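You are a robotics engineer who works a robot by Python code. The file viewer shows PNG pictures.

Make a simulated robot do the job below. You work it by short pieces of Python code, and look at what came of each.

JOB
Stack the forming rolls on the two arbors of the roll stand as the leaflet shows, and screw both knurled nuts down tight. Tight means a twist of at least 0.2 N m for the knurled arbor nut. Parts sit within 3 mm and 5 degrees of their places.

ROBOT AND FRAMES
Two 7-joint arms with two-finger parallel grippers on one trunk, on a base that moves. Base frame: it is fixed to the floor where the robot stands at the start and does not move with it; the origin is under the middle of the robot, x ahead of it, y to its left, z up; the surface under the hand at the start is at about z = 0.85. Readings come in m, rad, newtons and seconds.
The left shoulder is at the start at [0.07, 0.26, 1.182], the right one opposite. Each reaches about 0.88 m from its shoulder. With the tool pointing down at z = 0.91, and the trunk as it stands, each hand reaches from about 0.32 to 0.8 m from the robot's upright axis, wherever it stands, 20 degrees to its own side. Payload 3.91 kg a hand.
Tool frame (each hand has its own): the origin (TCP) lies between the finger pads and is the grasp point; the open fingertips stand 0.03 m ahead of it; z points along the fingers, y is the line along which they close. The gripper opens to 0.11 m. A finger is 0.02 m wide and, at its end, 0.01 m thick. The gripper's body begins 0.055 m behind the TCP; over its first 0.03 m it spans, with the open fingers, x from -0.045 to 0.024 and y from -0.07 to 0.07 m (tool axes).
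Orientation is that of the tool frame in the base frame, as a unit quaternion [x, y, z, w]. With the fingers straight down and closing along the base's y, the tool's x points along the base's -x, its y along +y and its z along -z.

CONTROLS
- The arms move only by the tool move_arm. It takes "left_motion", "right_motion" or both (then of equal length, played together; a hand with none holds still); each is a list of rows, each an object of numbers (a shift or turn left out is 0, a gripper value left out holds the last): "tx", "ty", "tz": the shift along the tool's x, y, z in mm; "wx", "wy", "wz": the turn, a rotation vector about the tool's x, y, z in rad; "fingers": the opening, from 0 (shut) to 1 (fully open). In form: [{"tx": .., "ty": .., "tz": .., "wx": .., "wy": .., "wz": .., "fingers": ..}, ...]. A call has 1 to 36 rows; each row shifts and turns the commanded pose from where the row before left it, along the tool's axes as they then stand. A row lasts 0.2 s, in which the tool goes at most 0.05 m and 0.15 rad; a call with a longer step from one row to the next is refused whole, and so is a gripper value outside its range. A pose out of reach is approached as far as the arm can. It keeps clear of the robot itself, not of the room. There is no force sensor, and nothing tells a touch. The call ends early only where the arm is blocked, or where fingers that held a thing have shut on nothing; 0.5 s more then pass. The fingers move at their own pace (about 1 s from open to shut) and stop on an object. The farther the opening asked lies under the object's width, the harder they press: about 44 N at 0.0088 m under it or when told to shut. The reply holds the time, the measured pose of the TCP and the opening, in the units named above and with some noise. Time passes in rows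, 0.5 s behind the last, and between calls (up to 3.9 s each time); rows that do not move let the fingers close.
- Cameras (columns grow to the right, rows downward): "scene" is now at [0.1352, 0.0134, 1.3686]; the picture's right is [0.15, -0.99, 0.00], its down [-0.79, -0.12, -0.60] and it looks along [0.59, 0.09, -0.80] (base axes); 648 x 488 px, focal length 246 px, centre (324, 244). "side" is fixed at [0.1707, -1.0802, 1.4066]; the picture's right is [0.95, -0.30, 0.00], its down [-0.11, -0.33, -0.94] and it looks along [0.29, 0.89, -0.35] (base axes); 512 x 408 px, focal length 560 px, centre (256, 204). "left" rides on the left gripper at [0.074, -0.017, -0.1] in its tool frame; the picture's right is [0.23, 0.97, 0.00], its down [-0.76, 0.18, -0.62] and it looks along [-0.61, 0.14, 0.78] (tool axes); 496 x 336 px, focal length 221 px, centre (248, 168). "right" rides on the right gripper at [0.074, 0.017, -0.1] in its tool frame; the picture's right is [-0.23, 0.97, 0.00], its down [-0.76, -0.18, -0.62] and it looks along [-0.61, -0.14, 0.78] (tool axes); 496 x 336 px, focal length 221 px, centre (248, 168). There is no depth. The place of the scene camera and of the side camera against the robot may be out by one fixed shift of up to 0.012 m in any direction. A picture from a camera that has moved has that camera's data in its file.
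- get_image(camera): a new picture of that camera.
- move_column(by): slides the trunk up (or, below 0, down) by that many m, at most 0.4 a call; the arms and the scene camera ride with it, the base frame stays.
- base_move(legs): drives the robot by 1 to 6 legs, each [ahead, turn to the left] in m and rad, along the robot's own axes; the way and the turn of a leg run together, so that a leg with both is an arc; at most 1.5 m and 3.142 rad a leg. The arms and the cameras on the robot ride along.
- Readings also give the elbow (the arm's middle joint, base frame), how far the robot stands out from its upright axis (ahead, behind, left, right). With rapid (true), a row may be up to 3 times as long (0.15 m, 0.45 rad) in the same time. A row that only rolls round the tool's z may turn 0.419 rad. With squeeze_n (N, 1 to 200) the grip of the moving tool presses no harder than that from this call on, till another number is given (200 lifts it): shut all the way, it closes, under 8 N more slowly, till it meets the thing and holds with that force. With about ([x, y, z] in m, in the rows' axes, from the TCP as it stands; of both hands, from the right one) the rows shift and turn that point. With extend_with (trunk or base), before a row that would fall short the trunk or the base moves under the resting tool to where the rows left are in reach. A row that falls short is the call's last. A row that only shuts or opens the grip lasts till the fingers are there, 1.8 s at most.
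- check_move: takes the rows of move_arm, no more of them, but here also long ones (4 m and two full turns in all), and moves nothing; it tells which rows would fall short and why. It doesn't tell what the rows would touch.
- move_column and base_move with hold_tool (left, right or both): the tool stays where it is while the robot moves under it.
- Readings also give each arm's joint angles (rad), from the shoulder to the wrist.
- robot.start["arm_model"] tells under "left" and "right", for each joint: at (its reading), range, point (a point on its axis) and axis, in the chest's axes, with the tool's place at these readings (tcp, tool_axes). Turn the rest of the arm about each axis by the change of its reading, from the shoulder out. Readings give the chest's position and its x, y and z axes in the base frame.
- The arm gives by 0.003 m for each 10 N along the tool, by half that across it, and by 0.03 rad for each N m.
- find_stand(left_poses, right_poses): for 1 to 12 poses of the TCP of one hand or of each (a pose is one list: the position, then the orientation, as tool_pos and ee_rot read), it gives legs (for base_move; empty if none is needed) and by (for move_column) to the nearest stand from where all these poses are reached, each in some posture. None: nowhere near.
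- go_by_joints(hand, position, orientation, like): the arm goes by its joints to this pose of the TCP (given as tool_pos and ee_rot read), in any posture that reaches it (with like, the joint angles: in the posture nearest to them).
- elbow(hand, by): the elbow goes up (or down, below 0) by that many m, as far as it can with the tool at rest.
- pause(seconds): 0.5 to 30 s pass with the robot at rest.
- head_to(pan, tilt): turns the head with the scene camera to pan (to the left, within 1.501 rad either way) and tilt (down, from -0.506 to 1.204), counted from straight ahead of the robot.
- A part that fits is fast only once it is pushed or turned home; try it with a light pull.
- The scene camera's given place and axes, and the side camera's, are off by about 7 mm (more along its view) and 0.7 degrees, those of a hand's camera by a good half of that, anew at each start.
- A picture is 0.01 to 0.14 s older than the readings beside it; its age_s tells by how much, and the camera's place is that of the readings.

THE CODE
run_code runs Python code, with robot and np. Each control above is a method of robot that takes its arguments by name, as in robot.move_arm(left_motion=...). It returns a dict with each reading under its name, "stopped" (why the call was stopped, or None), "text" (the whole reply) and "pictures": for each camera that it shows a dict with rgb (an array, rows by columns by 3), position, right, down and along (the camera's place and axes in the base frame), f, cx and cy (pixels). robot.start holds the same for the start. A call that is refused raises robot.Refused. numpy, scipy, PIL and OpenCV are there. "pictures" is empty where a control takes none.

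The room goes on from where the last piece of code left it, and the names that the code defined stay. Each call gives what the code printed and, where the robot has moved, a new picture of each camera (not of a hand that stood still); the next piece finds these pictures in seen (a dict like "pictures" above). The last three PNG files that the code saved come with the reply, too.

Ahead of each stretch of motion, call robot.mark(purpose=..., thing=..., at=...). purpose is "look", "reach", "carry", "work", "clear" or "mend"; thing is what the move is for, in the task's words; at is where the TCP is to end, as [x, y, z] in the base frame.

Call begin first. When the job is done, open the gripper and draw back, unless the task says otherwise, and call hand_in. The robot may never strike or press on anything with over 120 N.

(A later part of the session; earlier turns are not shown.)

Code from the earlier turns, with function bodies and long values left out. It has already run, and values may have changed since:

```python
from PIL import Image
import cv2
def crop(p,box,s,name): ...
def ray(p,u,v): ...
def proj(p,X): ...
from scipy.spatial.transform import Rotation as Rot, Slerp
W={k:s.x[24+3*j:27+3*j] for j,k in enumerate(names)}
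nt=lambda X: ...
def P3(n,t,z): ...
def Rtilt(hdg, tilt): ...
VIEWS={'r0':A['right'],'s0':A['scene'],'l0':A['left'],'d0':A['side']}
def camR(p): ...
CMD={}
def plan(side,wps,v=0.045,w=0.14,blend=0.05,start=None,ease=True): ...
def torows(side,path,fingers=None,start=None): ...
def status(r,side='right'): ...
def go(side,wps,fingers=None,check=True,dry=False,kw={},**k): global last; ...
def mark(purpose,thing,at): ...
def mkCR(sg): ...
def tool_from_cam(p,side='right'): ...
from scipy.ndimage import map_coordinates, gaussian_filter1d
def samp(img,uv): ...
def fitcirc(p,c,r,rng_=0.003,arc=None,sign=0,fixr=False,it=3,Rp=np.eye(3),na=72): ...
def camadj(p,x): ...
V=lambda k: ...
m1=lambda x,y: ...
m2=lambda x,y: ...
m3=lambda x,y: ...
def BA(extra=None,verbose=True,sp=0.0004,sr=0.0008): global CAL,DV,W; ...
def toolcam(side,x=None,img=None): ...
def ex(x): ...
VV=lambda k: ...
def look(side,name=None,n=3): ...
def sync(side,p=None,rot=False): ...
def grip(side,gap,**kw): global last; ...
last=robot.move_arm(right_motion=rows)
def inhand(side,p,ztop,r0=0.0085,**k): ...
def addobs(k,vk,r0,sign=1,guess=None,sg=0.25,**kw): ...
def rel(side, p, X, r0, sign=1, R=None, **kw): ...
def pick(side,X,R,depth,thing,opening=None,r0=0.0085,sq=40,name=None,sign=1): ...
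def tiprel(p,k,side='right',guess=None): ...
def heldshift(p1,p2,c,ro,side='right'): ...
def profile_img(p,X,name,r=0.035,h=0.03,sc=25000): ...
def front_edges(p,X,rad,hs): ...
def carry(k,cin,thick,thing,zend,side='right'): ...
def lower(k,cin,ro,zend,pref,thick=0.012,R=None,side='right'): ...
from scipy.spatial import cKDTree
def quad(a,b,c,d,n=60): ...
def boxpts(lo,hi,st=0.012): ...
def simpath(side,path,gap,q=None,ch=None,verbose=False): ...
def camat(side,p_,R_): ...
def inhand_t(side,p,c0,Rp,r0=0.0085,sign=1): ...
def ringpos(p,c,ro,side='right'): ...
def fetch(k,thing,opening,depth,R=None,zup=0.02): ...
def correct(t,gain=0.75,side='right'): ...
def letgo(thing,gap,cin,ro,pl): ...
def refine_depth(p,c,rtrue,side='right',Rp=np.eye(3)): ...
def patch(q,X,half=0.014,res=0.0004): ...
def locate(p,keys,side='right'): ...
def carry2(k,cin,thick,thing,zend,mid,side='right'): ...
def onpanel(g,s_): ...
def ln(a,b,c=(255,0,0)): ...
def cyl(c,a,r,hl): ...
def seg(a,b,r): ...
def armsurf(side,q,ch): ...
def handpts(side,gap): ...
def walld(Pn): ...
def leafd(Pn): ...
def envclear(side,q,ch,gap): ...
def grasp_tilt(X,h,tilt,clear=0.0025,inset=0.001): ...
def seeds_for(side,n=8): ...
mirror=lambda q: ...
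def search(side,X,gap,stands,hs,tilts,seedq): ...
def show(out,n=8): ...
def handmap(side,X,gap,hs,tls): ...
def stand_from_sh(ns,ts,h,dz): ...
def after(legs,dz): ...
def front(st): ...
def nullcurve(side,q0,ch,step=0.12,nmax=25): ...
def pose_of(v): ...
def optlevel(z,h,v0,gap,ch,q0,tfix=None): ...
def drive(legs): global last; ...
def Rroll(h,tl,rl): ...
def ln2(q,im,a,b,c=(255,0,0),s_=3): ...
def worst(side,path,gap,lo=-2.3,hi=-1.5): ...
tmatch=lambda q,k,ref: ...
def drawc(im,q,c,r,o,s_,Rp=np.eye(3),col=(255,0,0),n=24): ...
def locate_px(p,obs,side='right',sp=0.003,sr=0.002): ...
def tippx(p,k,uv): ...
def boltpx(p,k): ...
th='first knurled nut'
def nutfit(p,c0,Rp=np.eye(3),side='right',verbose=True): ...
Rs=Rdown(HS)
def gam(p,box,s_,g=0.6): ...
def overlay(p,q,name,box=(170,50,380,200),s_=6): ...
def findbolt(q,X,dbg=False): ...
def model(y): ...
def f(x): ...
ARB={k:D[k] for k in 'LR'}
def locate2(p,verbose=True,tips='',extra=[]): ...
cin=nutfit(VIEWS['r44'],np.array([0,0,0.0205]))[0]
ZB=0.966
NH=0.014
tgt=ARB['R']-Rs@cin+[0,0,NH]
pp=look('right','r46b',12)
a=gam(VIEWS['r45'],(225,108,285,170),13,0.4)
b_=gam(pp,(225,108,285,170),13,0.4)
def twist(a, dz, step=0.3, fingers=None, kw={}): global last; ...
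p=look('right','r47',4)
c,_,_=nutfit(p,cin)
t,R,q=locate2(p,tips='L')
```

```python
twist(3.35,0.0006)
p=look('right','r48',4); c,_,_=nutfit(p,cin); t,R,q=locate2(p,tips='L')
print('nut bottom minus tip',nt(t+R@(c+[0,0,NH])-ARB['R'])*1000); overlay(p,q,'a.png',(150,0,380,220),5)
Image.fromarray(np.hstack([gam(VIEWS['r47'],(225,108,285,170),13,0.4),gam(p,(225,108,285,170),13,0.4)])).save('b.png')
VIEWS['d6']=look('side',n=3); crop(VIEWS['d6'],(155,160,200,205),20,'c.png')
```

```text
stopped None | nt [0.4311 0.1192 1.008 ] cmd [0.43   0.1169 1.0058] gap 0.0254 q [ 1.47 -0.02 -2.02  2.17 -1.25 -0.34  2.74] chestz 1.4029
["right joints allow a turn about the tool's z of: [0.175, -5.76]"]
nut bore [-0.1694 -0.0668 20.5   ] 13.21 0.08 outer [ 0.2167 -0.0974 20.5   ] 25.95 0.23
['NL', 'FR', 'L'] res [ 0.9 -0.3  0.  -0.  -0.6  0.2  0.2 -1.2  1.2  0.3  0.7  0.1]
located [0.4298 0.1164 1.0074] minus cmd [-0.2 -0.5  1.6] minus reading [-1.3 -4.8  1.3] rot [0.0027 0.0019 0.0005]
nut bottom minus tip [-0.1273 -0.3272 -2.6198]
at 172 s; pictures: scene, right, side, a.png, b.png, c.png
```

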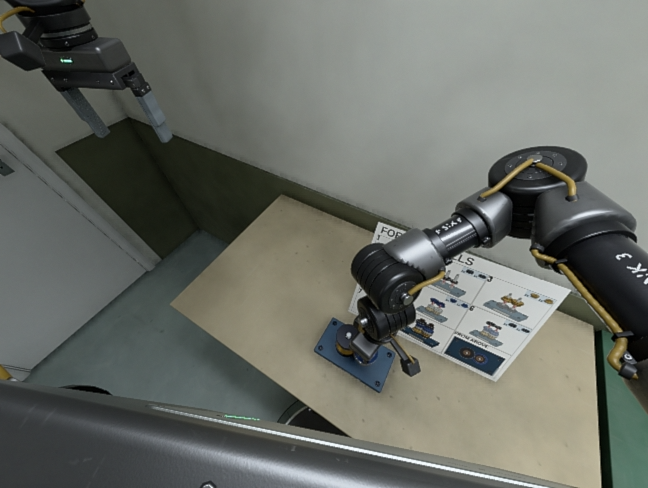

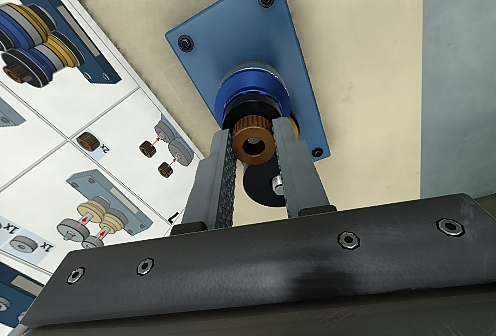

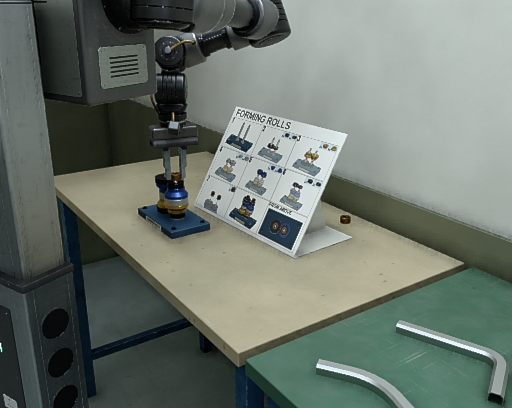

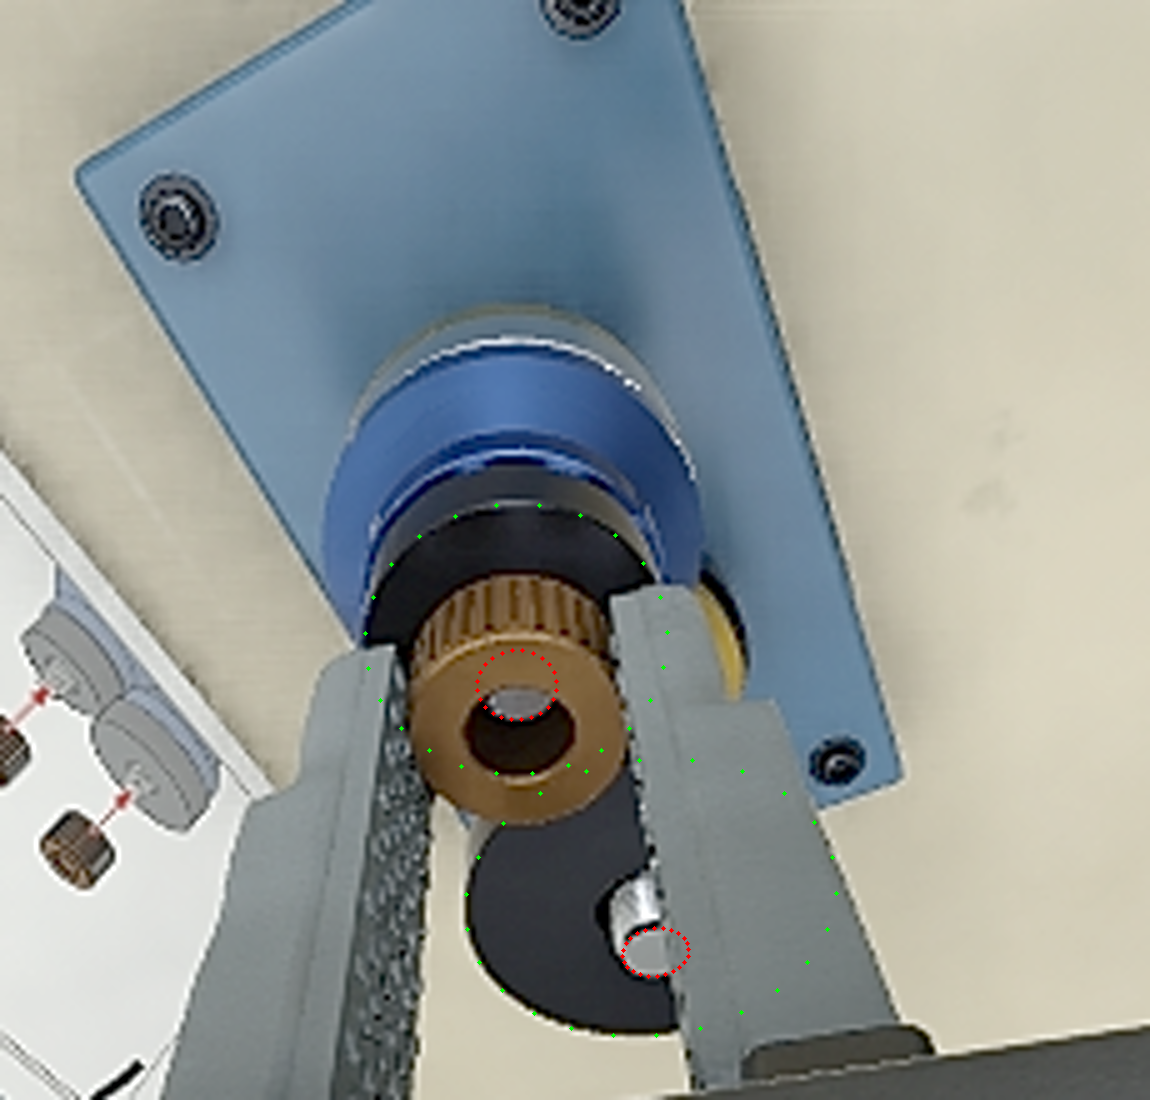

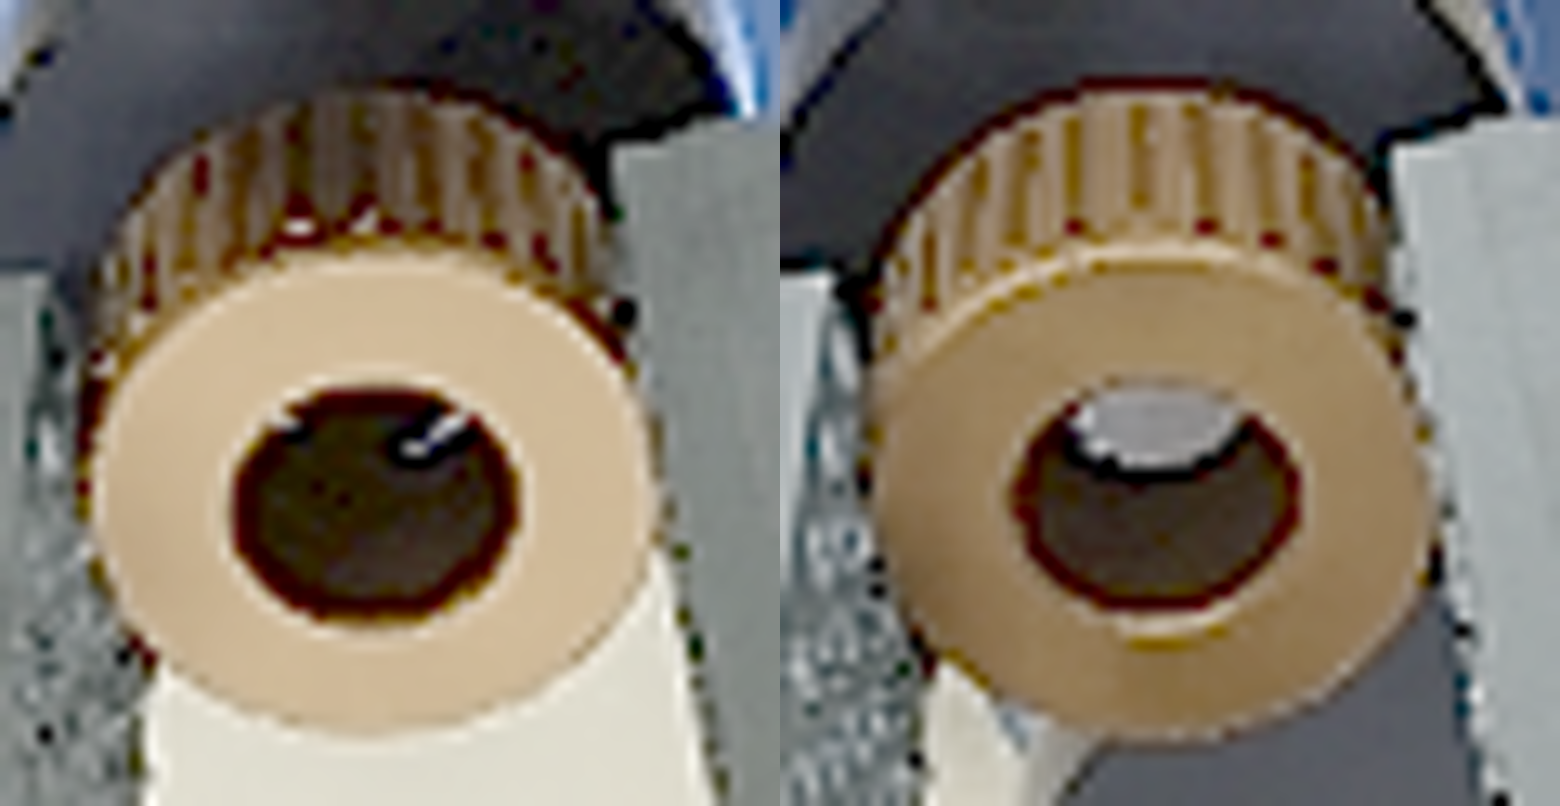

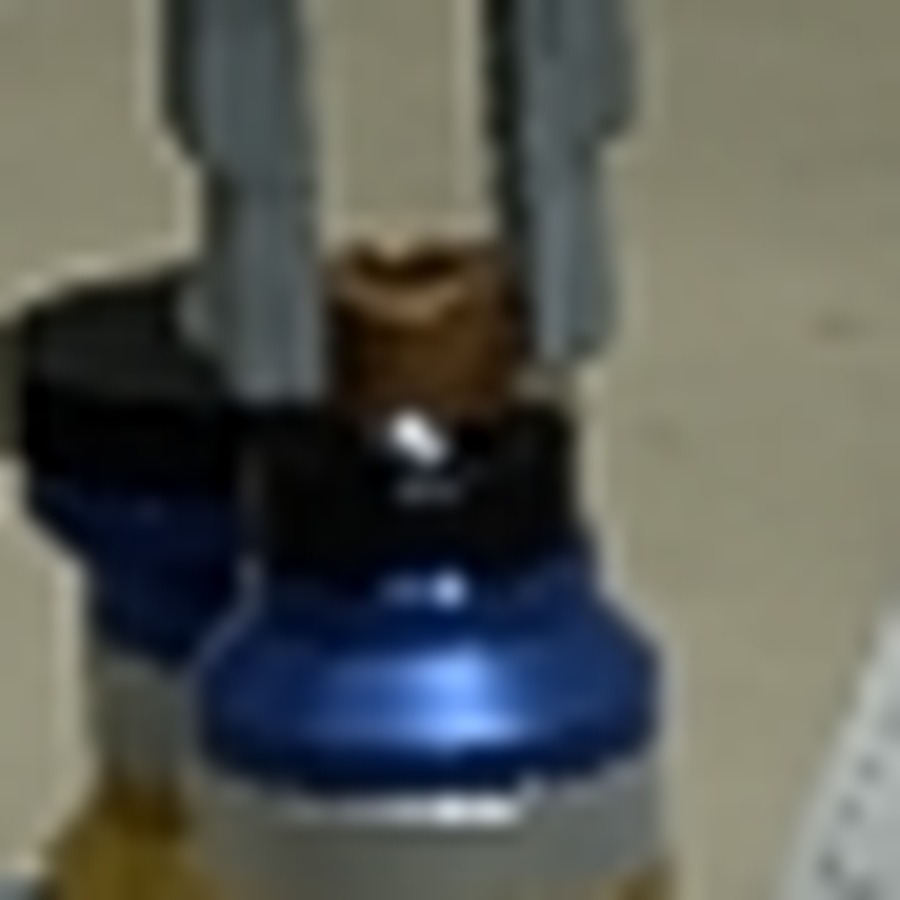

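```python
def nutstate(p,k,other_tip='',verbose=True):
    # height of the nut's top above the stud's end, from the stud's far edge seen in the bore
    t,R,q=locate2(p,verbose=False,tips=other_tip)
    tc=toolcam('right',img=p['rgb']); best=None
    c,rb,e,_=fitcirc(tc,[0,0,0.0205],0.0133,sign=0,rng_=0.003,arc=[(-65,65)],fixr=True)
    c,rb,e,_=fitcirc(tc,c,0.0133,sign=0,rng_=0.0012,arc=[(-65,65)],fixr=True)
    cb,_,eb,_=fitcirc(tc,c+[0,0,0.0135],0.0138,sign=-1,rng_=0.0015,arc=[(135,225)],fixr=True)
    def axis_z(cc):
        o,d=ray(q,*proj(tc,cc)[0]); s_=((ARB[k]-o)[:2]@d[:2])/(d[:2]@d[:2]); return (o+d*s_)[2]
    zt_,zb_=axis_z(c),axis_z(cb)
    cs,_,es,_=fitcirc(q,ARB[k],0.0051,sign=-1,rng_=0.0015,arc=[(-55,55)],fixr=True); zs=axis_z(R.T@(cs-t))
    if verbose: print('tool',nt(t),'tool-cmd',(nt(t-CMD['right'][0])*1000).round(1),'yaw err %.4f'%Rot.from_matrix(CMD['right'][1].T@R).as_rotvec()[2],'| nut top %.4f bottom %.4f stud %.4f (%.2f) top-stud %.2f bot-stud %.2f'%(zt_,zb_,zs,es,(zt_-zs)*1000,(zb_-zs)*1000))
    return dict(t=t,R=R,q=q,top=zt_,bot=zb_,stud=zs)
for v in ('r46b','r47','r48'): nutstate(VIEWS[v],'R','L')
grip('right',0.038); p=look('right','r49',4); s1=nutstate(p,'R','L')
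Image.fromarray(np.hstack([gam(VIEWS['r48'],(220,100,290,175),10,0.5),gam(p,(220,100,290,175),10,0.5)])).save('a.png')
```

```text
tool [0.4297 0.1164 1.0091] tool-cmd [-0.3 -0.5  3.3] yaw err 0.7041 | nut top 0.9886 bottom 0.9743 stud 0.9764 (0.09) top-stud 12.13 bot-stud -2.09
tool [0.4303 0.1175 1.0093] tool-cmd [0.2 0.6 3.5] yaw err 2.9286 | nut top 0.9887 bottom 0.9741 stud 0.9773 (0.21) top-stud 11.38 bot-stud -3.26
tool [0.4298 0.1164 1.0074] tool-cmd [-0.2 -0.5  1.6] yaw err 0.0005 | nut top 0.9875 bottom 0.9726 stud 0.9753 (0.09) top-stud 12.16 bot-stud -2.73
stopped None | nt [0.4304 0.1193 1.0057] cmd [0.43   0.1169 1.0058] gap 0.0383 q [ 1.46 -0.02 -2.02  2.17 -1.25 -0.34  2.74] chestz 1.403
tool [0.4303 0.1159 1.0051] tool-cmd [ 0.3 -1.  -0.7] yaw err 0.0013 | nut top 0.9876 bottom 0.9721 stud 0.9753 (0.06) top-stud 12.27 bot-stud -3.14
at 172 s; pictures: scene, right, side, a.png
```

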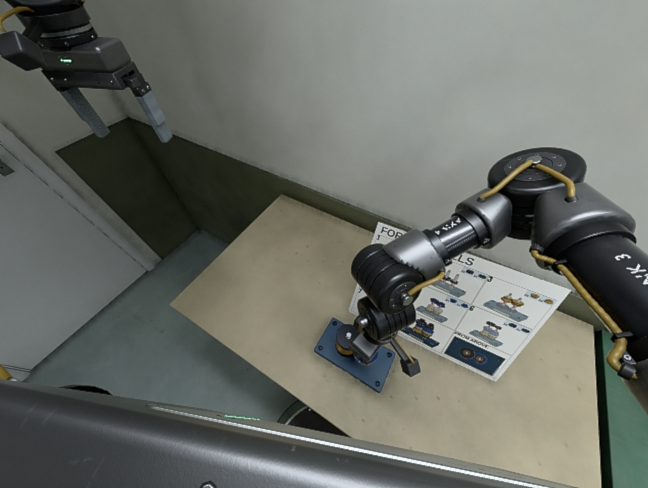

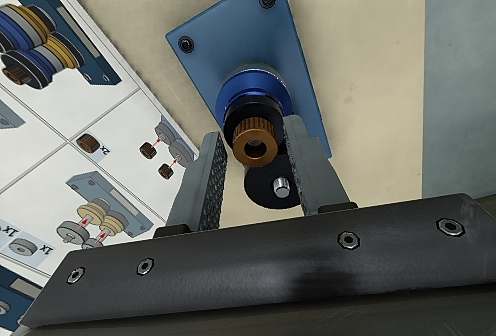

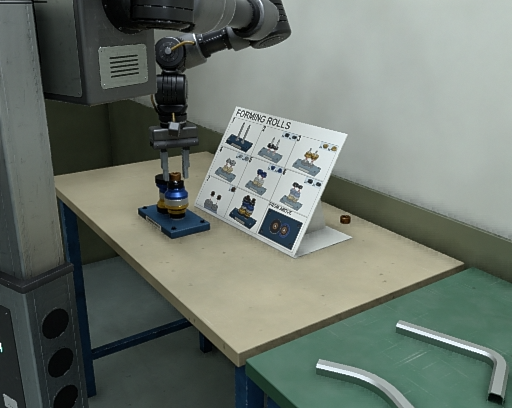

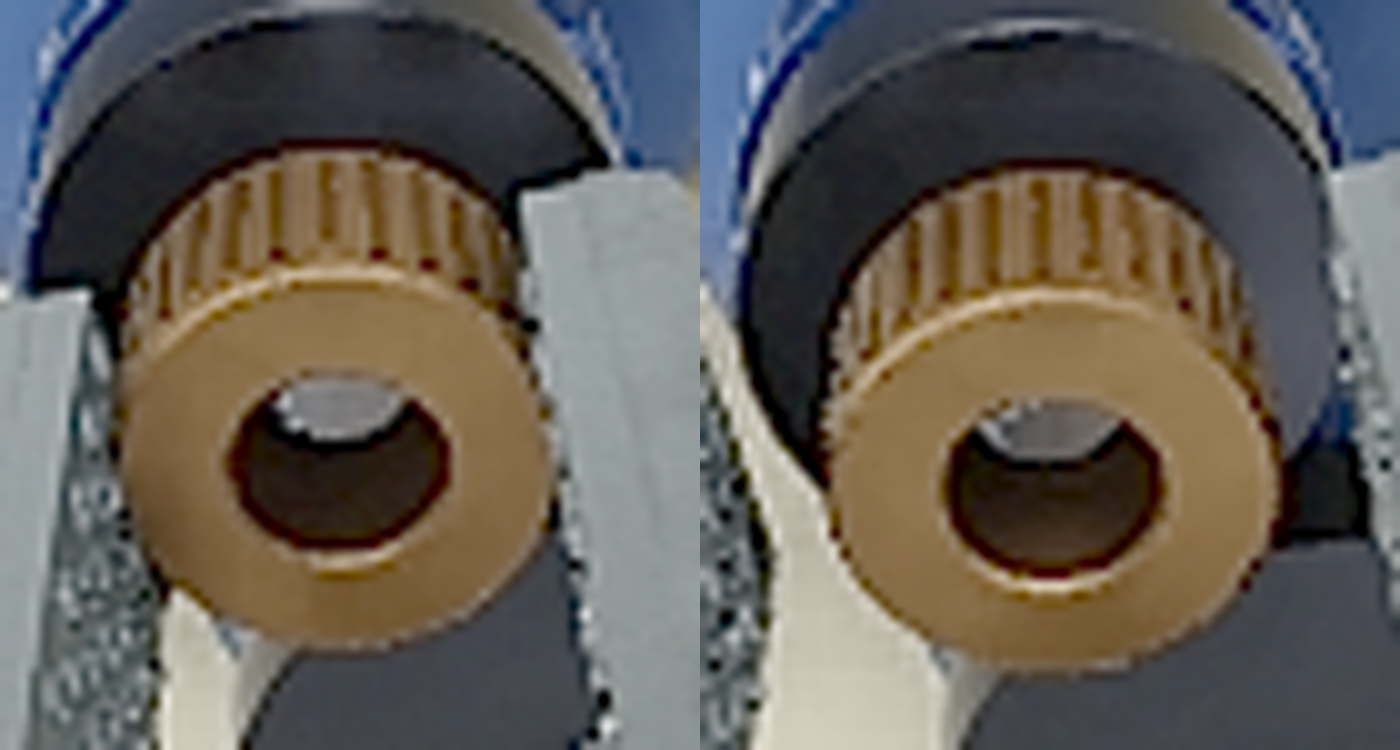

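```python
def twist(a,d=(0,0,0),step=0.3,fingers=None,kw={}):
    global last
    n=int(np.ceil(abs(a)/step))+1; w=np.ones(n); w[0]=w[-1]=0.5; w/=w.sum(); d=np.array(d,float)
    p_,R_=CMD['right']; rows=[]
    for k in w:
        l=R_.T@d*k*1000; rows.append(dict(tx=float(l[0]),ty=float(l[1]),tz=float(l[2]),wz=float(a*k))); R_=R_@Rot.from_rotvec([0,0,a*k]).as_matrix()
    if fingers is not None: rows[0]['fingers']=fingers/0.11
    r=robot.move_arm(right_motion=rows,**kw); last=r
    CMD['right']=[p_+d,R_]; status(r); print([l for l in r['text'].split('\n') if 'allow' in l])
    if r['stopped']: print(r['text']); raise RuntimeError('stopped')
def rewind(k,s_,a=5.498):
    want=np.r_[ARB[k][:2],s_['top']+0.021]; d=want-s_['t']; d[:2]*=0.7
    twist(-a,d,step=0.41)
PITCH=0.00175
mark('work',th,np.r_[ARB['R'][:2],1.001])
rewind('R',s1); p=look('right',n=4); nutstate(p,'R','L')
grip('right',0.0,squeeze_n=30); pa=look('right',n=4); nutstate(pa,'R','L')
twist(5.498,[0,0,-PITCH*5.498/6.283]); pb=look('right','r50',4); s2=nutstate(pb,'R','L')
Image.fromarray(np.hstack([gam(x,(220,100,290,175),7,0.5) for x in (p,pa,pb)])).save('a.png')
```

```text
stopped None | nt [0.4317 0.1186 1.0093] cmd [0.4299 0.1175 1.0093] gap 0.0383 q [ 1.6  -0.1  -2.18  2.19 -1.03 -0.32 -2.72] chestz 1.4008
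["right joints allow a turn about the tool's z of: [5.76, -0.175]"]
tool [0.429  0.1154 1.009 ] tool-cmd [-0.9 -2.2 -0.2] yaw err -0.0032 | nut top 0.9868 bottom 0.9733 stud 0.9754 (0.20) top-stud 11.37 bot-stud -2.14
stopped None | nt [0.4305 0.1194 1.0089] cmd [0.4299 0.1175 1.0093] gap 0.0258 q [ 1.6  -0.1  -2.18  2.19 -1.03 -0.32 -2.72] chestz 1.4008
tool [0.4289 0.1161 1.0087] tool-cmd [-1.  -1.4 -0.5] yaw err -0.0023 | nut top 0.9866 bottom 0.9731 stud 0.9752 (0.12) top-stud 11.45 bot-stud -2.07
stopped None | nt [0.4315 0.1186 1.0058] cmd [0.4299 0.1175 1.0077] gap 0.0258 q [ 1.47 -0.02 -2.02  2.18 -1.26 -0.34  2.75] chestz 1.4006
["right joints allow a turn about the tool's z of: [0.175, -5.76]"]
tool [0.4296 0.1158 1.0075] tool-cmd [-0.2 -1.7 -0.3] yaw err -0.0005 | nut top 0.9858 bottom 0.9719 stud 0.9758 (0.09) top-stud 10.04 bot-stud -3.93
at 181 s; pictures: scene, right, side, a.png
```

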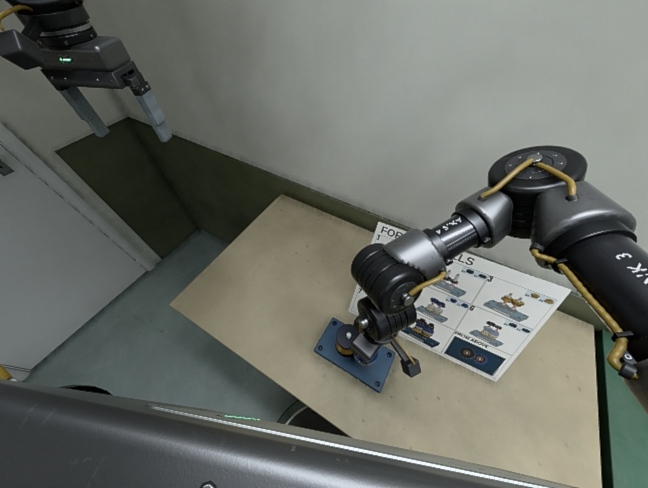

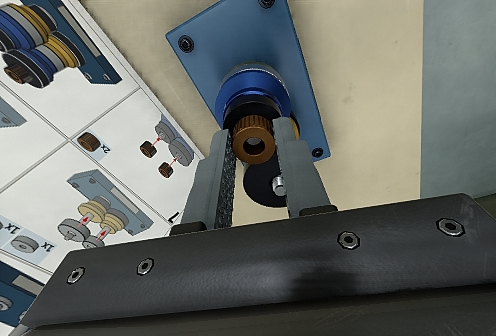

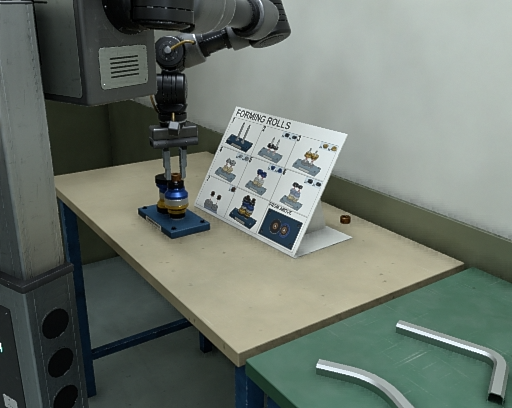

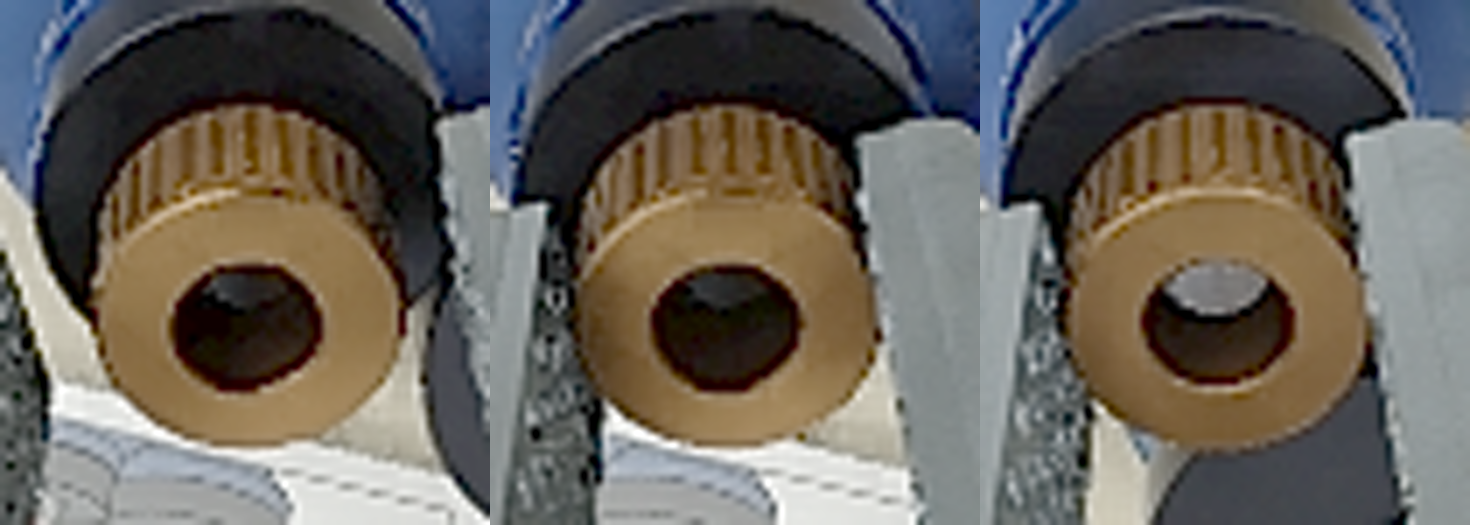

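```python
LOG=[]
def stroke(k,other,a=5.498,back=5.498,sq=30,step=0.36):
    grip('right',0.038); po=look('right',n=4); s_=nutstate(po,k,other)
    rewind(k,s_,back); p=look('right',n=3); s1=nutstate(p,k,other)
    off=np.linalg.norm((s1['t']-ARB[k])[:2]); dep=s1['t'][2]-s1['top']
    if off>0.003 or not 0.018<dep<0.0245: raise RuntimeError('hand off the nut')
    r=grip('right',0.0,squeeze_n=sq); pa=look('right',n=4); sa=nutstate(pa,k,other)
    if not 0.023<r['right_finger_gap']<0.03: raise RuntimeError('grip')
    twist(a,[0,0,-PITCH*a/6.283],step=step); pb=look('right',n=4); sb=nutstate(pb,k,other)
    LOG.append((po,pa,pb)); print('----'); return pa,pb,sb
ims=[]
for i in range(2):
    pa,pb,sb=stroke('R','L'); ims+=[pa,pb]
Image.fromarray(np.hstack([gam(x,(220,100,290,175),5.5,0.5) for x in ims])).save('a.png')
crop(look('side',n=3),(155,160,200,205),16,'c.png')
```

```text
stopped None | nt [0.4316 0.119  1.0056] cmd [0.4299 0.1175 1.0077] gap 0.0381 q [ 1.47 -0.02 -2.02  2.18 -1.26 -0.34  2.75] chestz 1.4006
tool [0.4298 0.1161 1.0071] tool-cmd [-0.  -1.4 -0.6] yaw err 0.0006 | nut top 0.9856 bottom 0.9716 stud 0.9753 (0.06) top-stud 10.28 bot-stud -3.68
stopped None | nt [0.4328 0.1193 1.0081] cmd [0.4301 0.118  1.0072] gap 0.0381 q [ 1.61 -0.09 -2.19  2.19 -1.02 -0.32 -2.72] chestz 1.3997
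["right joints allow a turn about the tool's z of: [5.76, -0.175]"]
tool [0.4306 0.1159 1.0071] tool-cmd [ 0.5 -2.1 -0.1] yaw err 0.0029 | nut top 0.9854 bottom 0.9716 stud 0.9754 (0.08) top-stud 10.04 bot-stud -3.79
stopped None | nt [0.4322 0.12   1.007 ] cmd [0.4301 0.118  1.0072] gap 0.0255 q [ 1.61 -0.09 -2.19  2.19 -1.02 -0.32 -2.73] chestz 1.3986
tool [0.4299 0.1167 1.007 ] tool-cmd [-0.1 -1.3 -0.3] yaw err 0.0017 | nut top 0.9854 bottom 0.9716 stud 0.9749 (0.16) top-stud 10.53 bot-stud -3.26
stopped None | nt [0.431  0.1195 1.005 ] cmd [0.4301 0.118  1.0057] gap 0.0255 q [ 1.46 -0.02 -2.02  2.17 -1.25 -0.34  2.74] chestz 1.4018
["right joints allow a turn about the tool's z of: [0.175, -5.76]"]
tool [0.4298 0.1167 1.0055] tool-cmd [-0.3 -1.3 -0.2] yaw err 0.0027 | nut top 0.9840 bottom 0.9700 stud 0.9755 (0.05) top-stud 8.45 bot-stud -5.50
----
stopped None | nt [0.4319 0.1188 1.0052] cmd [0.4301 0.118  1.0057] gap 0.0385 q [ 1.47 -0.01 -2.03  2.17 -1.25 -0.34  2.74] chestz 1.4018
tool [0.4305 0.116  1.0052] tool-cmd [ 0.5 -2.  -0.5] yaw err 0.0032 | nut top 0.9839 bottom 0.9698 stud 0.9752 (0.08) top-stud 8.75 bot-stud -5.38
stopped None | nt [0.4306 0.1177 1.0053] cmd [0.4298 0.1185 1.0054] gap 0.0385 q [ 1.6  -0.1  -2.2   2.18 -1.02 -0.33 -2.74] chestz 1.4019
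["right joints allow a turn about the tool's z of: [5.76, -0.175]"]
tool [0.4294 0.115  1.0054] tool-cmd [-0.4 -3.5  0. ] yaw err -0.0009 | nut top 0.9840 bottom 0.9703 stud 0.9753 (0.09) top-stud 8.70 bot-stud -5.02
stopped None | nt [0.4304 0.1184 1.0057] cmd [0.4298 0.1185 1.0054] gap 0.0257 q [ 1.6  -0.1  -2.2   2.18 -1.02 -0.32 -2.73] chestz 1.4019
tool [0.4287 0.116  1.0055] tool-cmd [-1.1 -2.5  0.1] yaw err 0.0054 | nut top 0.9838 bottom 0.9699 stud 0.9752 (0.13) top-stud 8.59 bot-stud -5.24
stopped None | nt [0.4306 0.1179 1.0035] cmd [0.4298 0.1185 1.0039] gap 0.0257 q [ 1.46 -0.01 -2.02  2.17 -1.26 -0.35  2.74] chestz 1.4012
["right joints allow a turn about the tool's z of: [0.175, -5.76]"]
tool [0.4296 0.1155 1.0038] tool-cmd [-0.2 -3.  -0.1] yaw err 0.0044 | nut top 0.9825 bottom 0.9684 stud 0.9753 (0.05) top-stud 7.12 bot-stud -6.94
----
at 200 s; pictures: scene, right, side, a.png, c.png
```

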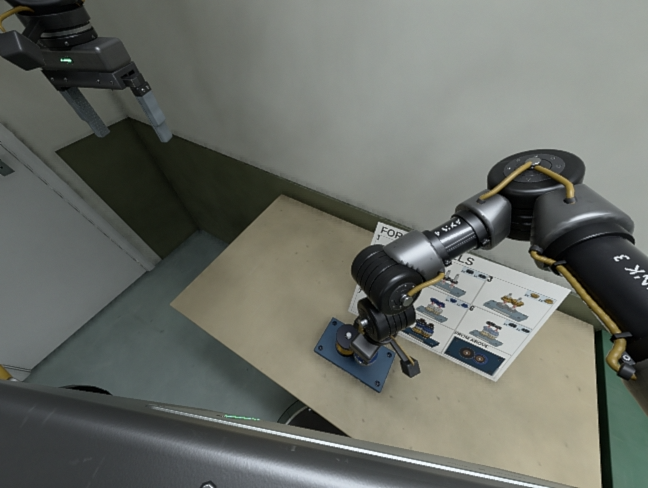

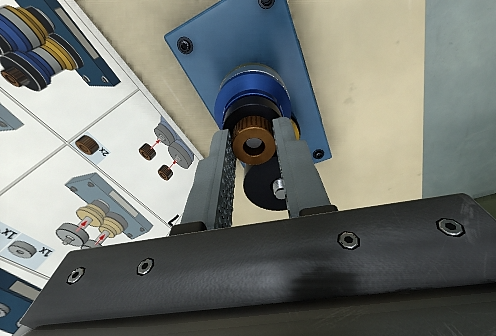

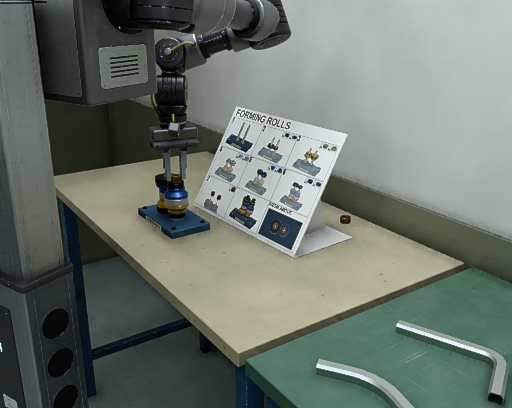

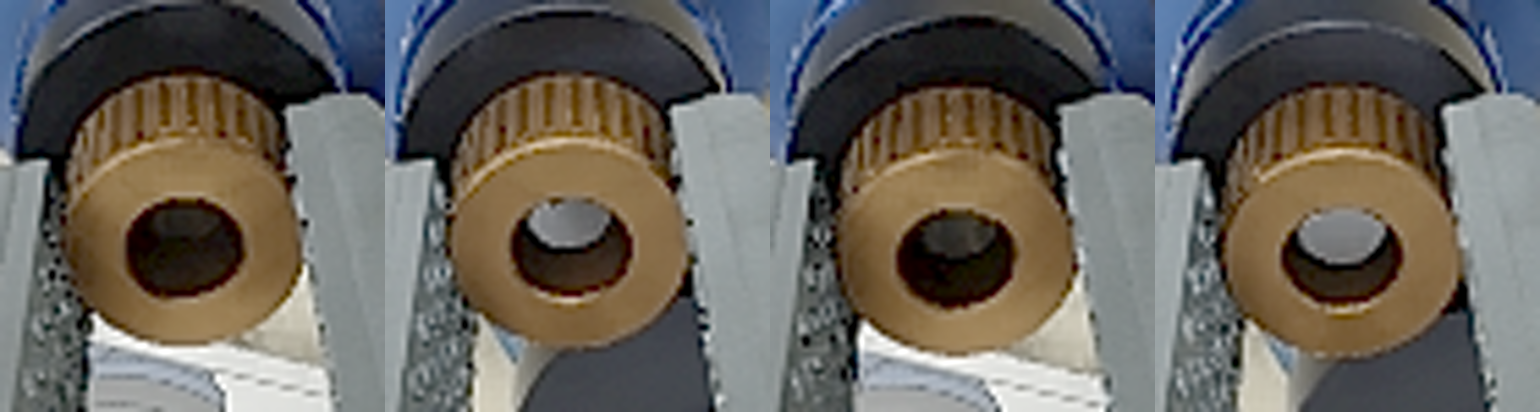

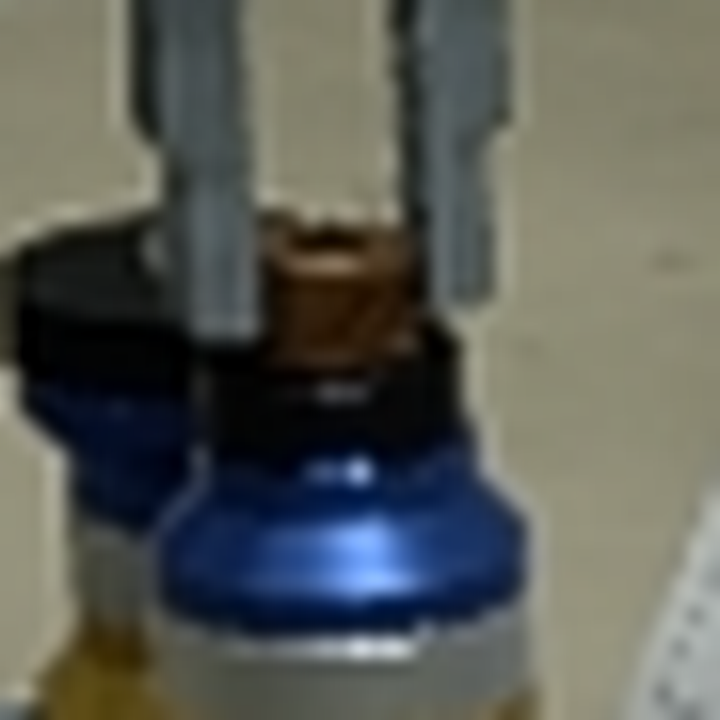

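```python
pa,pb,sb=stroke('R','L')
def knurl(p,s_,k):
    # phase of the knurl against the hand, and its count
    q=s_['q']; R=s_['R']; a0=np.arctan2(R[1,0],R[0,0]); th_=np.radians(np.linspace(-60,35,191))
    X=np.array([[ARB[k][0]+0.0137*np.cos(a0+a),ARB[k][1]+0.0137*np.sin(a0+a),s_['top']-dz] for dz in np.linspace(0.004,0.011,8) for a in th_])
    I=samp(p['rgb'],proj(q,X).reshape(8,-1,2)).sum(2).mean(0); I=I/gaussian_filter1d(I,25)-1; I*=np.hanning(len(I))
    F={n:(I*np.exp(-1j*n*th_)).sum() for n in range(18,42)}; n=max(F,key=lambda n:abs(F[n]))
    return n,round(float(np.degrees(np.angle(F[28])/28)),2)
print(knurl(pa,nutstate(pa,'R','L',False),'R'),knurl(pb,sb,'R'))
c,r_,e,_=fitcirc(sb['q'],np.r_[ARB['R'][:2],ZB],0.0203,arc=[(120,240)],rng_=0.0015,fixr=True); print(nt(c-ARB['R']),e)
Image.fromarray(np.hstack([gam(x,(220,100,290,175),10,0.5) for x in (pa,pb)])).save('a.png')
```

```text
stopped None | nt [0.4308 0.1182 1.0033] cmd [0.4298 0.1185 1.0039] gap 0.0378 q [ 1.46 -0.01 -2.02  2.17 -1.26 -0.35  2.74] chestz 1.4012
tool [0.4298 0.1159 1.0036] tool-cmd [ 0.  -2.7 -0.2] yaw err 0.0050 | nut top 0.9823 bottom 0.9683 stud 0.9752 (0.08) top-stud 7.11 bot-stud -6.94
stopped None | nt [0.4317 0.1186 1.0024] cmd [0.43   0.1192 1.0036] gap 0.0378 q [ 1.6  -0.1  -2.2   2.18 -1.02 -0.33 -2.73] chestz 1.4003
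["right joints allow a turn about the tool's z of: [5.76, -0.175]"]
tool [0.4298 0.1158 1.004 ] tool-cmd [-0.2 -3.4  0.4] yaw err 0.0029 | nut top 0.9825 bottom 0.9687 stud 0.9754 (0.07) top-stud 7.15 bot-stud -6.69
stopped None | nt [0.4309 0.1196 1.0029] cmd [0.43   0.1192 1.0036] gap 0.0254 q [ 1.6  -0.1  -2.2   2.18 -1.02 -0.32 -2.73] chestz 1.4014
tool [0.4295 0.1166 1.0034] tool-cmd [-0.5 -2.5 -0.2] yaw err 0.0024 | nut top 0.9823 bottom 0.9684 stud 0.9752 (0.08) top-stud 7.14 bot-stud -6.75
stopped None | nt [0.4307 0.1177 1.0024] cmd [0.43   0.1192 1.0021] gap 0.0255 q [ 1.46 -0.02 -2.03  2.17 -1.25 -0.35  2.74] chestz 1.3999
["right joints allow a turn about the tool's z of: [0.175, -5.76]"]
tool [0.4293 0.114  1.0024] tool-cmd [-0.7 -5.2  0.3] yaw err -0.0004 | nut top 0.9815 bottom 0.9672 stud 0.9752 (0.09) top-stud 6.32 bot-stud -7.98
----
(30, 3.19) (30, 1.37)
[ 0.0004  0.0001 -0.0095] 0.16752366441714212
at 209 s; pictures: scene, side, a.png
```

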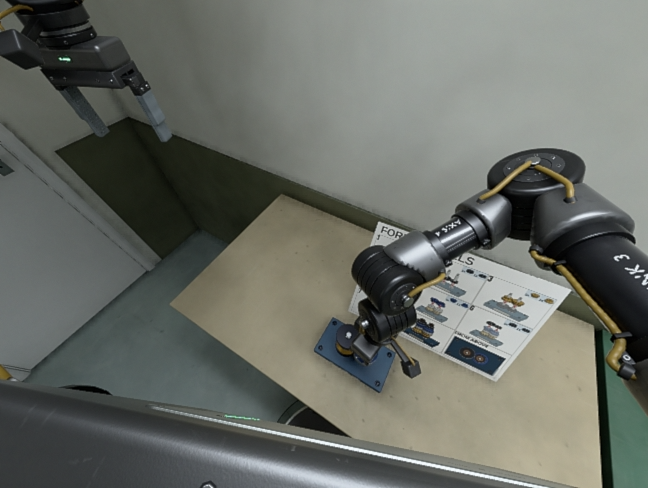

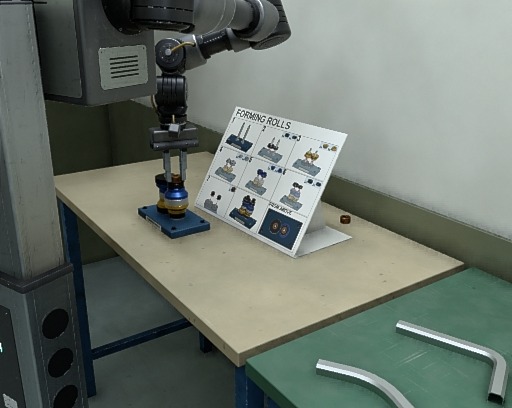

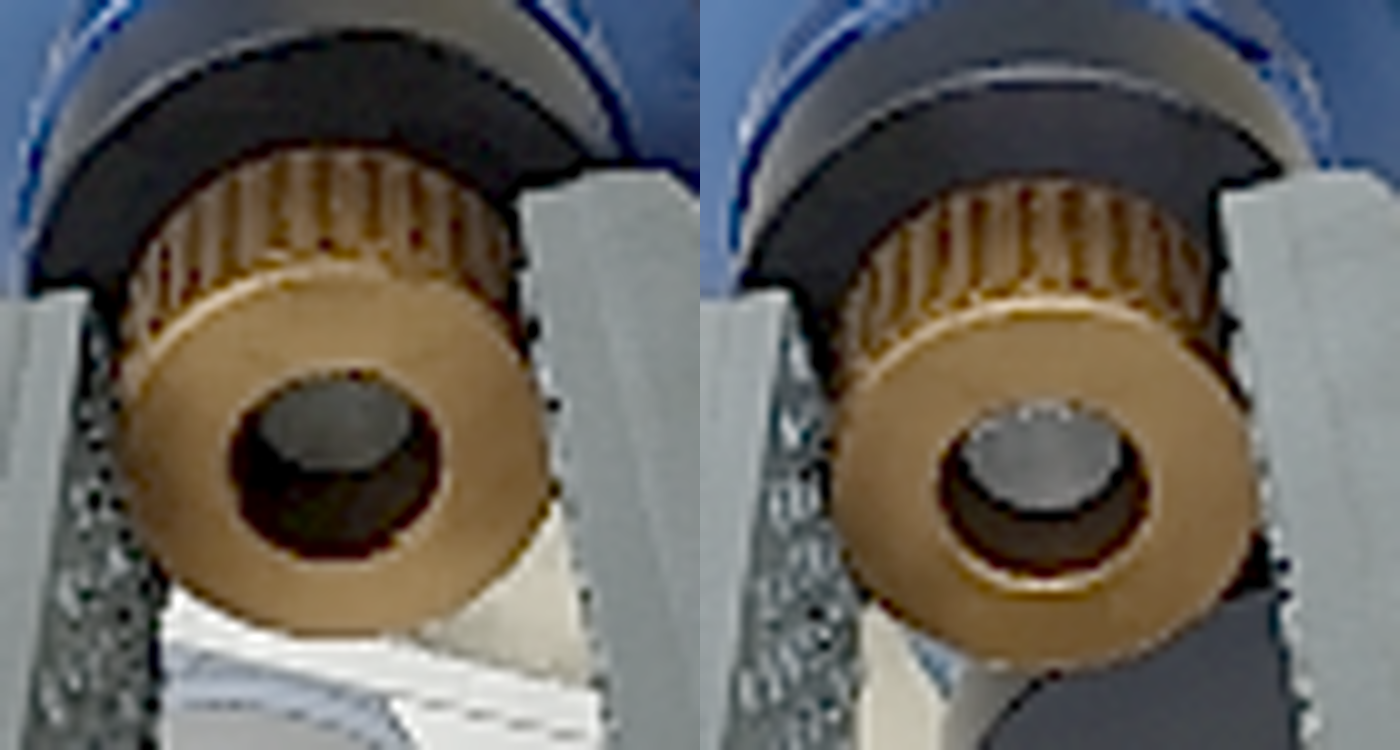

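```python
def knurl(p,s_,k):
    q=s_['q']; R=s_['R']; a0=np.arctan2(R[1,0],R[0,0]); th_=np.radians(np.linspace(-60,35,191))
    X=np.array([[ARB[k][0]+0.0137*np.cos(a0+a),ARB[k][1]+0.0137*np.sin(a0+a),s_['top']-dz] for dz in np.linspace(0.004,0.011,8) for a in th_])
    I=samp(p['rgb'],proj(q,X).reshape(8,-1,2)).sum(2).mean(0); I=I/gaussian_filter1d(I,25)-1; I*=np.hanning(len(I))
    F=(I*np.exp(-1j*30*(th_+a0))).sum(); print('hand heading %.2f deg, knurl phase in the room %.2f deg (mod 12), strength %.1f'%(np.degrees(a0),(-np.degrees(np.angle(F))/30)%12,abs(F)))
knurl(pb,sb,'R')
twist(0.15,step=0.03,fingers=0.0,kw=dict(squeeze_n=60))
p1=look('right',n=6); s_=nutstate(p1,'R','L'); knurl(p1,s_,'R')
grip('right',0.042)
p2=look('right','r51',n=6); s_=nutstate(p2,'R','L'); knurl(p2,s_,'R')
Image.fromarray(np.hstack([gam(x,(220,100,290,175),7,0.5) for x in (pb,p1,p2)])).save('a.png')
crop(look('side',n=3),(155,160,200,205),16,'c.png')
```

```text
hand heading -84.39 deg, knurl phase in the room 9.41 deg (mod 12), strength 18.1
stopped None | nt [0.4306 0.1185 1.0018] cmd [0.43   0.1192 1.0021] gap 0.0257 q [ 1.49 -0.03 -2.08  2.16 -1.18 -0.34  2.88] chestz 1.4032
["right joints allow a turn about the tool's z of: [0.0, -5.934]"]
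tool [0.4293 0.1154 1.0028] tool-cmd [-0.7 -3.7  0.7] yaw err -0.0114 | nut top 0.9820 bottom 0.9680 stud 0.9759 (0.11) top-stud 6.01 bot-stud -7.99
hand heading -92.35 deg, knurl phase in the room 5.17 deg (mod 12), strength 17.7
stopped None | nt [0.4316 0.1199 1.0028] cmd [0.43   0.1192 1.0021] gap 0.0428 q [ 1.49 -0.03 -2.08  2.17 -1.19 -0.34  2.89] chestz 1.4031
tool [0.4308 0.1155 1.0024] tool-cmd [ 0.8 -3.7  0.3] yaw err 0.0017 | nut top 0.9814 bottom 0.9674 stud 0.9753 (0.05) top-stud 6.06 bot-stud -7.98
hand heading -93.10 deg, knurl phase in the room 6.27 deg (mod 12), strength 18.8
at 211 s; pictures: scene, right, side, a.png, c.png
```

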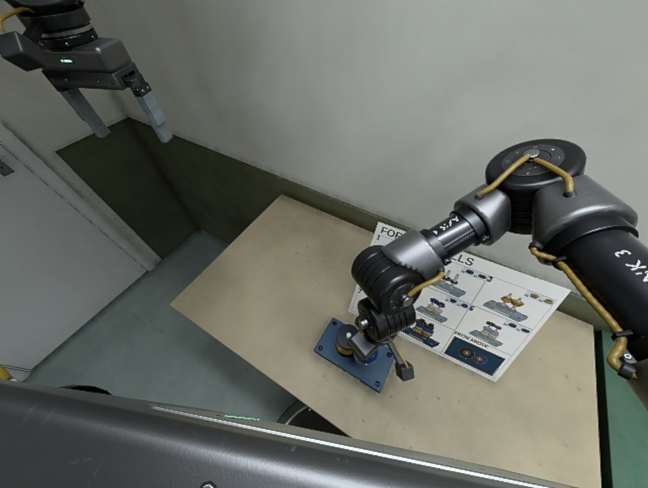

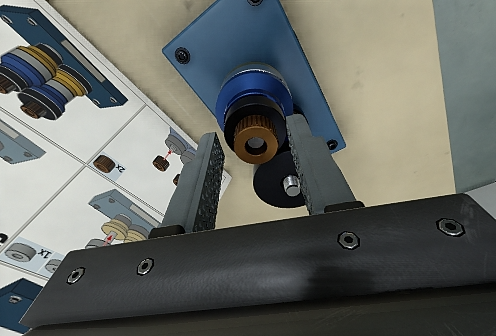

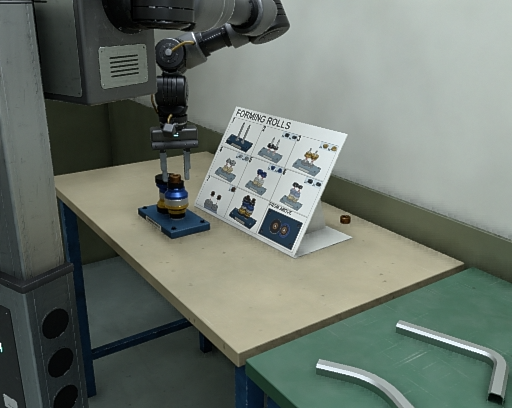

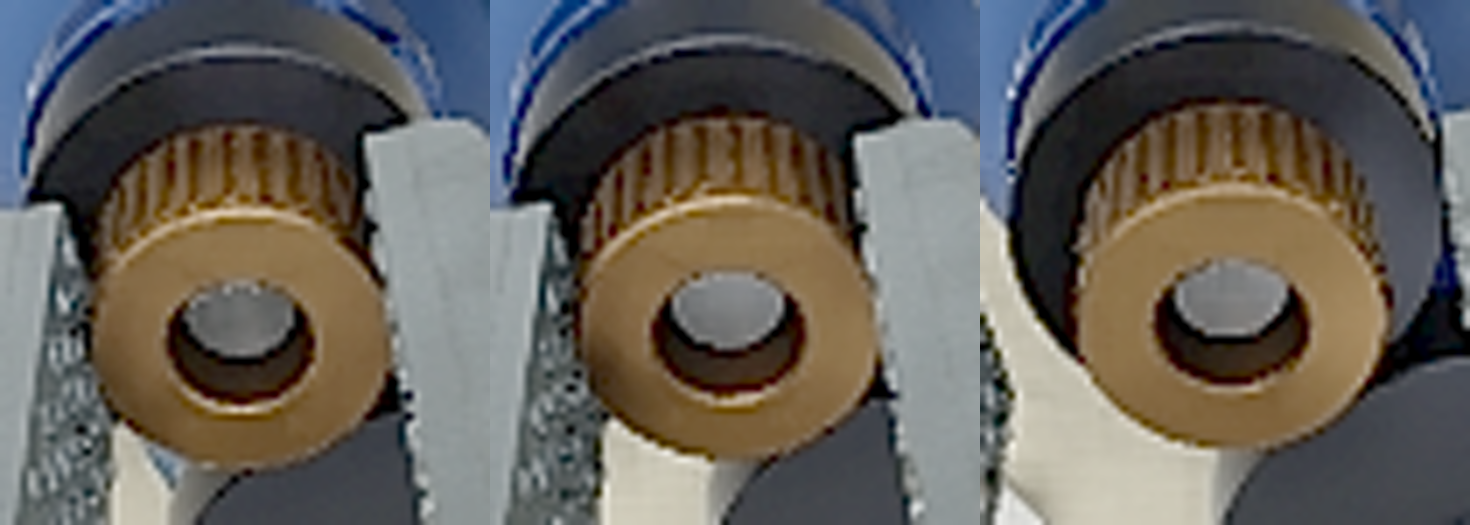

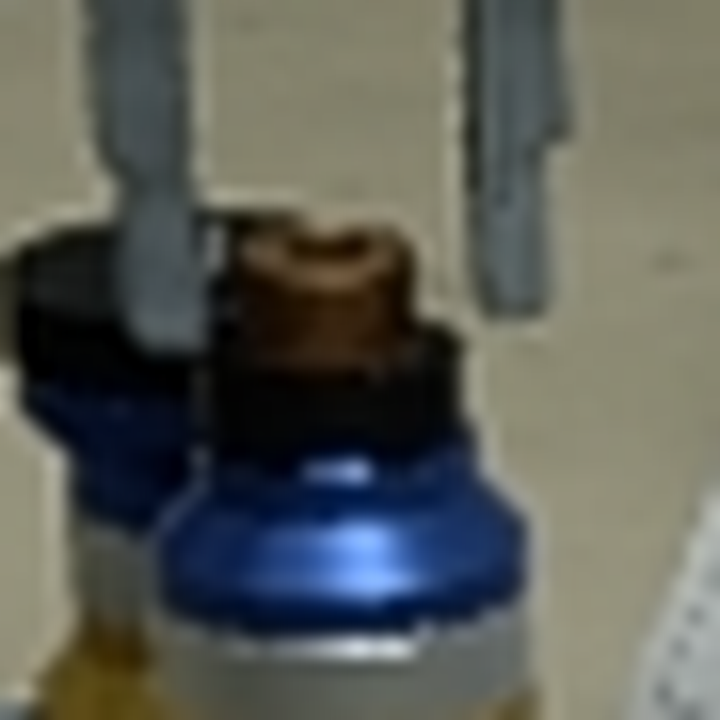

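```python
gR=P3(0.734,-0.111,0.85); gL=P3(0.718,0.143,0.85)
LEAF=np.r_[quad(W['leafBL'],W['leafBR'],W['leafTR'],W['leafTL'],70),quad(gR,onpanel(gR,0),onpanel(gR,.79),onpanel(gR,.79),40),quad(gL,onpanel(gL,0),onpanel(gL,.79),onpanel(gL,.79),30)]
LT=cKDTree(LEAF)
q=VV('r22'); im=cv2.resize(q['rgb'],None,fx=3,fy=3,interpolation=cv2.INTER_CUBIC); ln2(q,im,gR,onpanel(gR,.79),(0,255,0)); ln2(q,im,W['leafBR'],W['leafTR']); Image.fromarray(im).save('a.png')
handmap('right',W['nut2'],0.044,[40,45,50,55,60,65,70,75],[30,35,40,45,50,55,60,65])
handmap('right',W['nut2'],0.044,[150,155,160,165,170,175,-150,-145,-140,-135],[-15,-12,-9,-6,-3,0])
```

```text
h\tilt [30, 35, 40, 45, 50, 55, 60, 65]
  40   3/ 17   0/ 27   2/ 27   2/ 28   2/ 28   1/ 29   1/ 29   1/ 30
  45   0/ 16   3/ 26   1/ 26   1/ 26   2/ 27   3/ 27   3/ 28   2/ 28
  50   3/ 16   2/ 23   2/ 25   4/ 25   2/ 26   1/ 26   3/ 27   4/ 27
  55   6/ 15   5/ 18   7/ 22   7/ 25   5/ 25   8/ 25   8/ 26   6/ 26
  60  13/ 11  12/ 14  11/ 17  11/ 20  13/ 23  13/ 25  12/ 25  13/ 25
  65  18/  8  16/ 10  16/ 12  17/ 15  18/ 18  17/ 20  18/ 23  21/ 25
  70  20/  6  20/  7  22/  8  22/ 10  22/ 12  23/ 14  25/ 16  27/ 18
  75  24/  5  26/  4  26/  4  25/  6  27/  7  29/  9  30/ 10  29/ 12
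h\tilt [-15, -12, -9, -6, -3, 0]
 150  13/ 23  19/ 19  27/ 15  36/ 11  46/  8  46/  4
 155  11/ 28  18/ 24  26/ 20  35/ 16  45/ 12  48/  8
 160   9/ 33  17/ 28  25/ 24  34/ 20  39/ 16  40/ 12
 165   8/ 38  15/ 33  24/ 29  30/ 23  32/ 18  31/ 13
 170   7/ 40  15/ 35  21/ 29  22/ 24  23/ 19  22/ 13
 175   6/ 41  13/ 36  12/ 31  14/ 25  14/ 20  13/ 14
-150   6/ 23  10/ 19   8/ 15   6/ 11   9/  8  11/  4
-145  12/ 19  14/ 15  17/ 11  14/  8  14/  4  17/  0
-140  14/ 15  20/ 11  21/  8  23/  4  22/  1  22/ -2
-135  15/ 11  20/  8  26/  5  29/  2  30/  0  29/ -4
at 211 s; pictures: a.png
```

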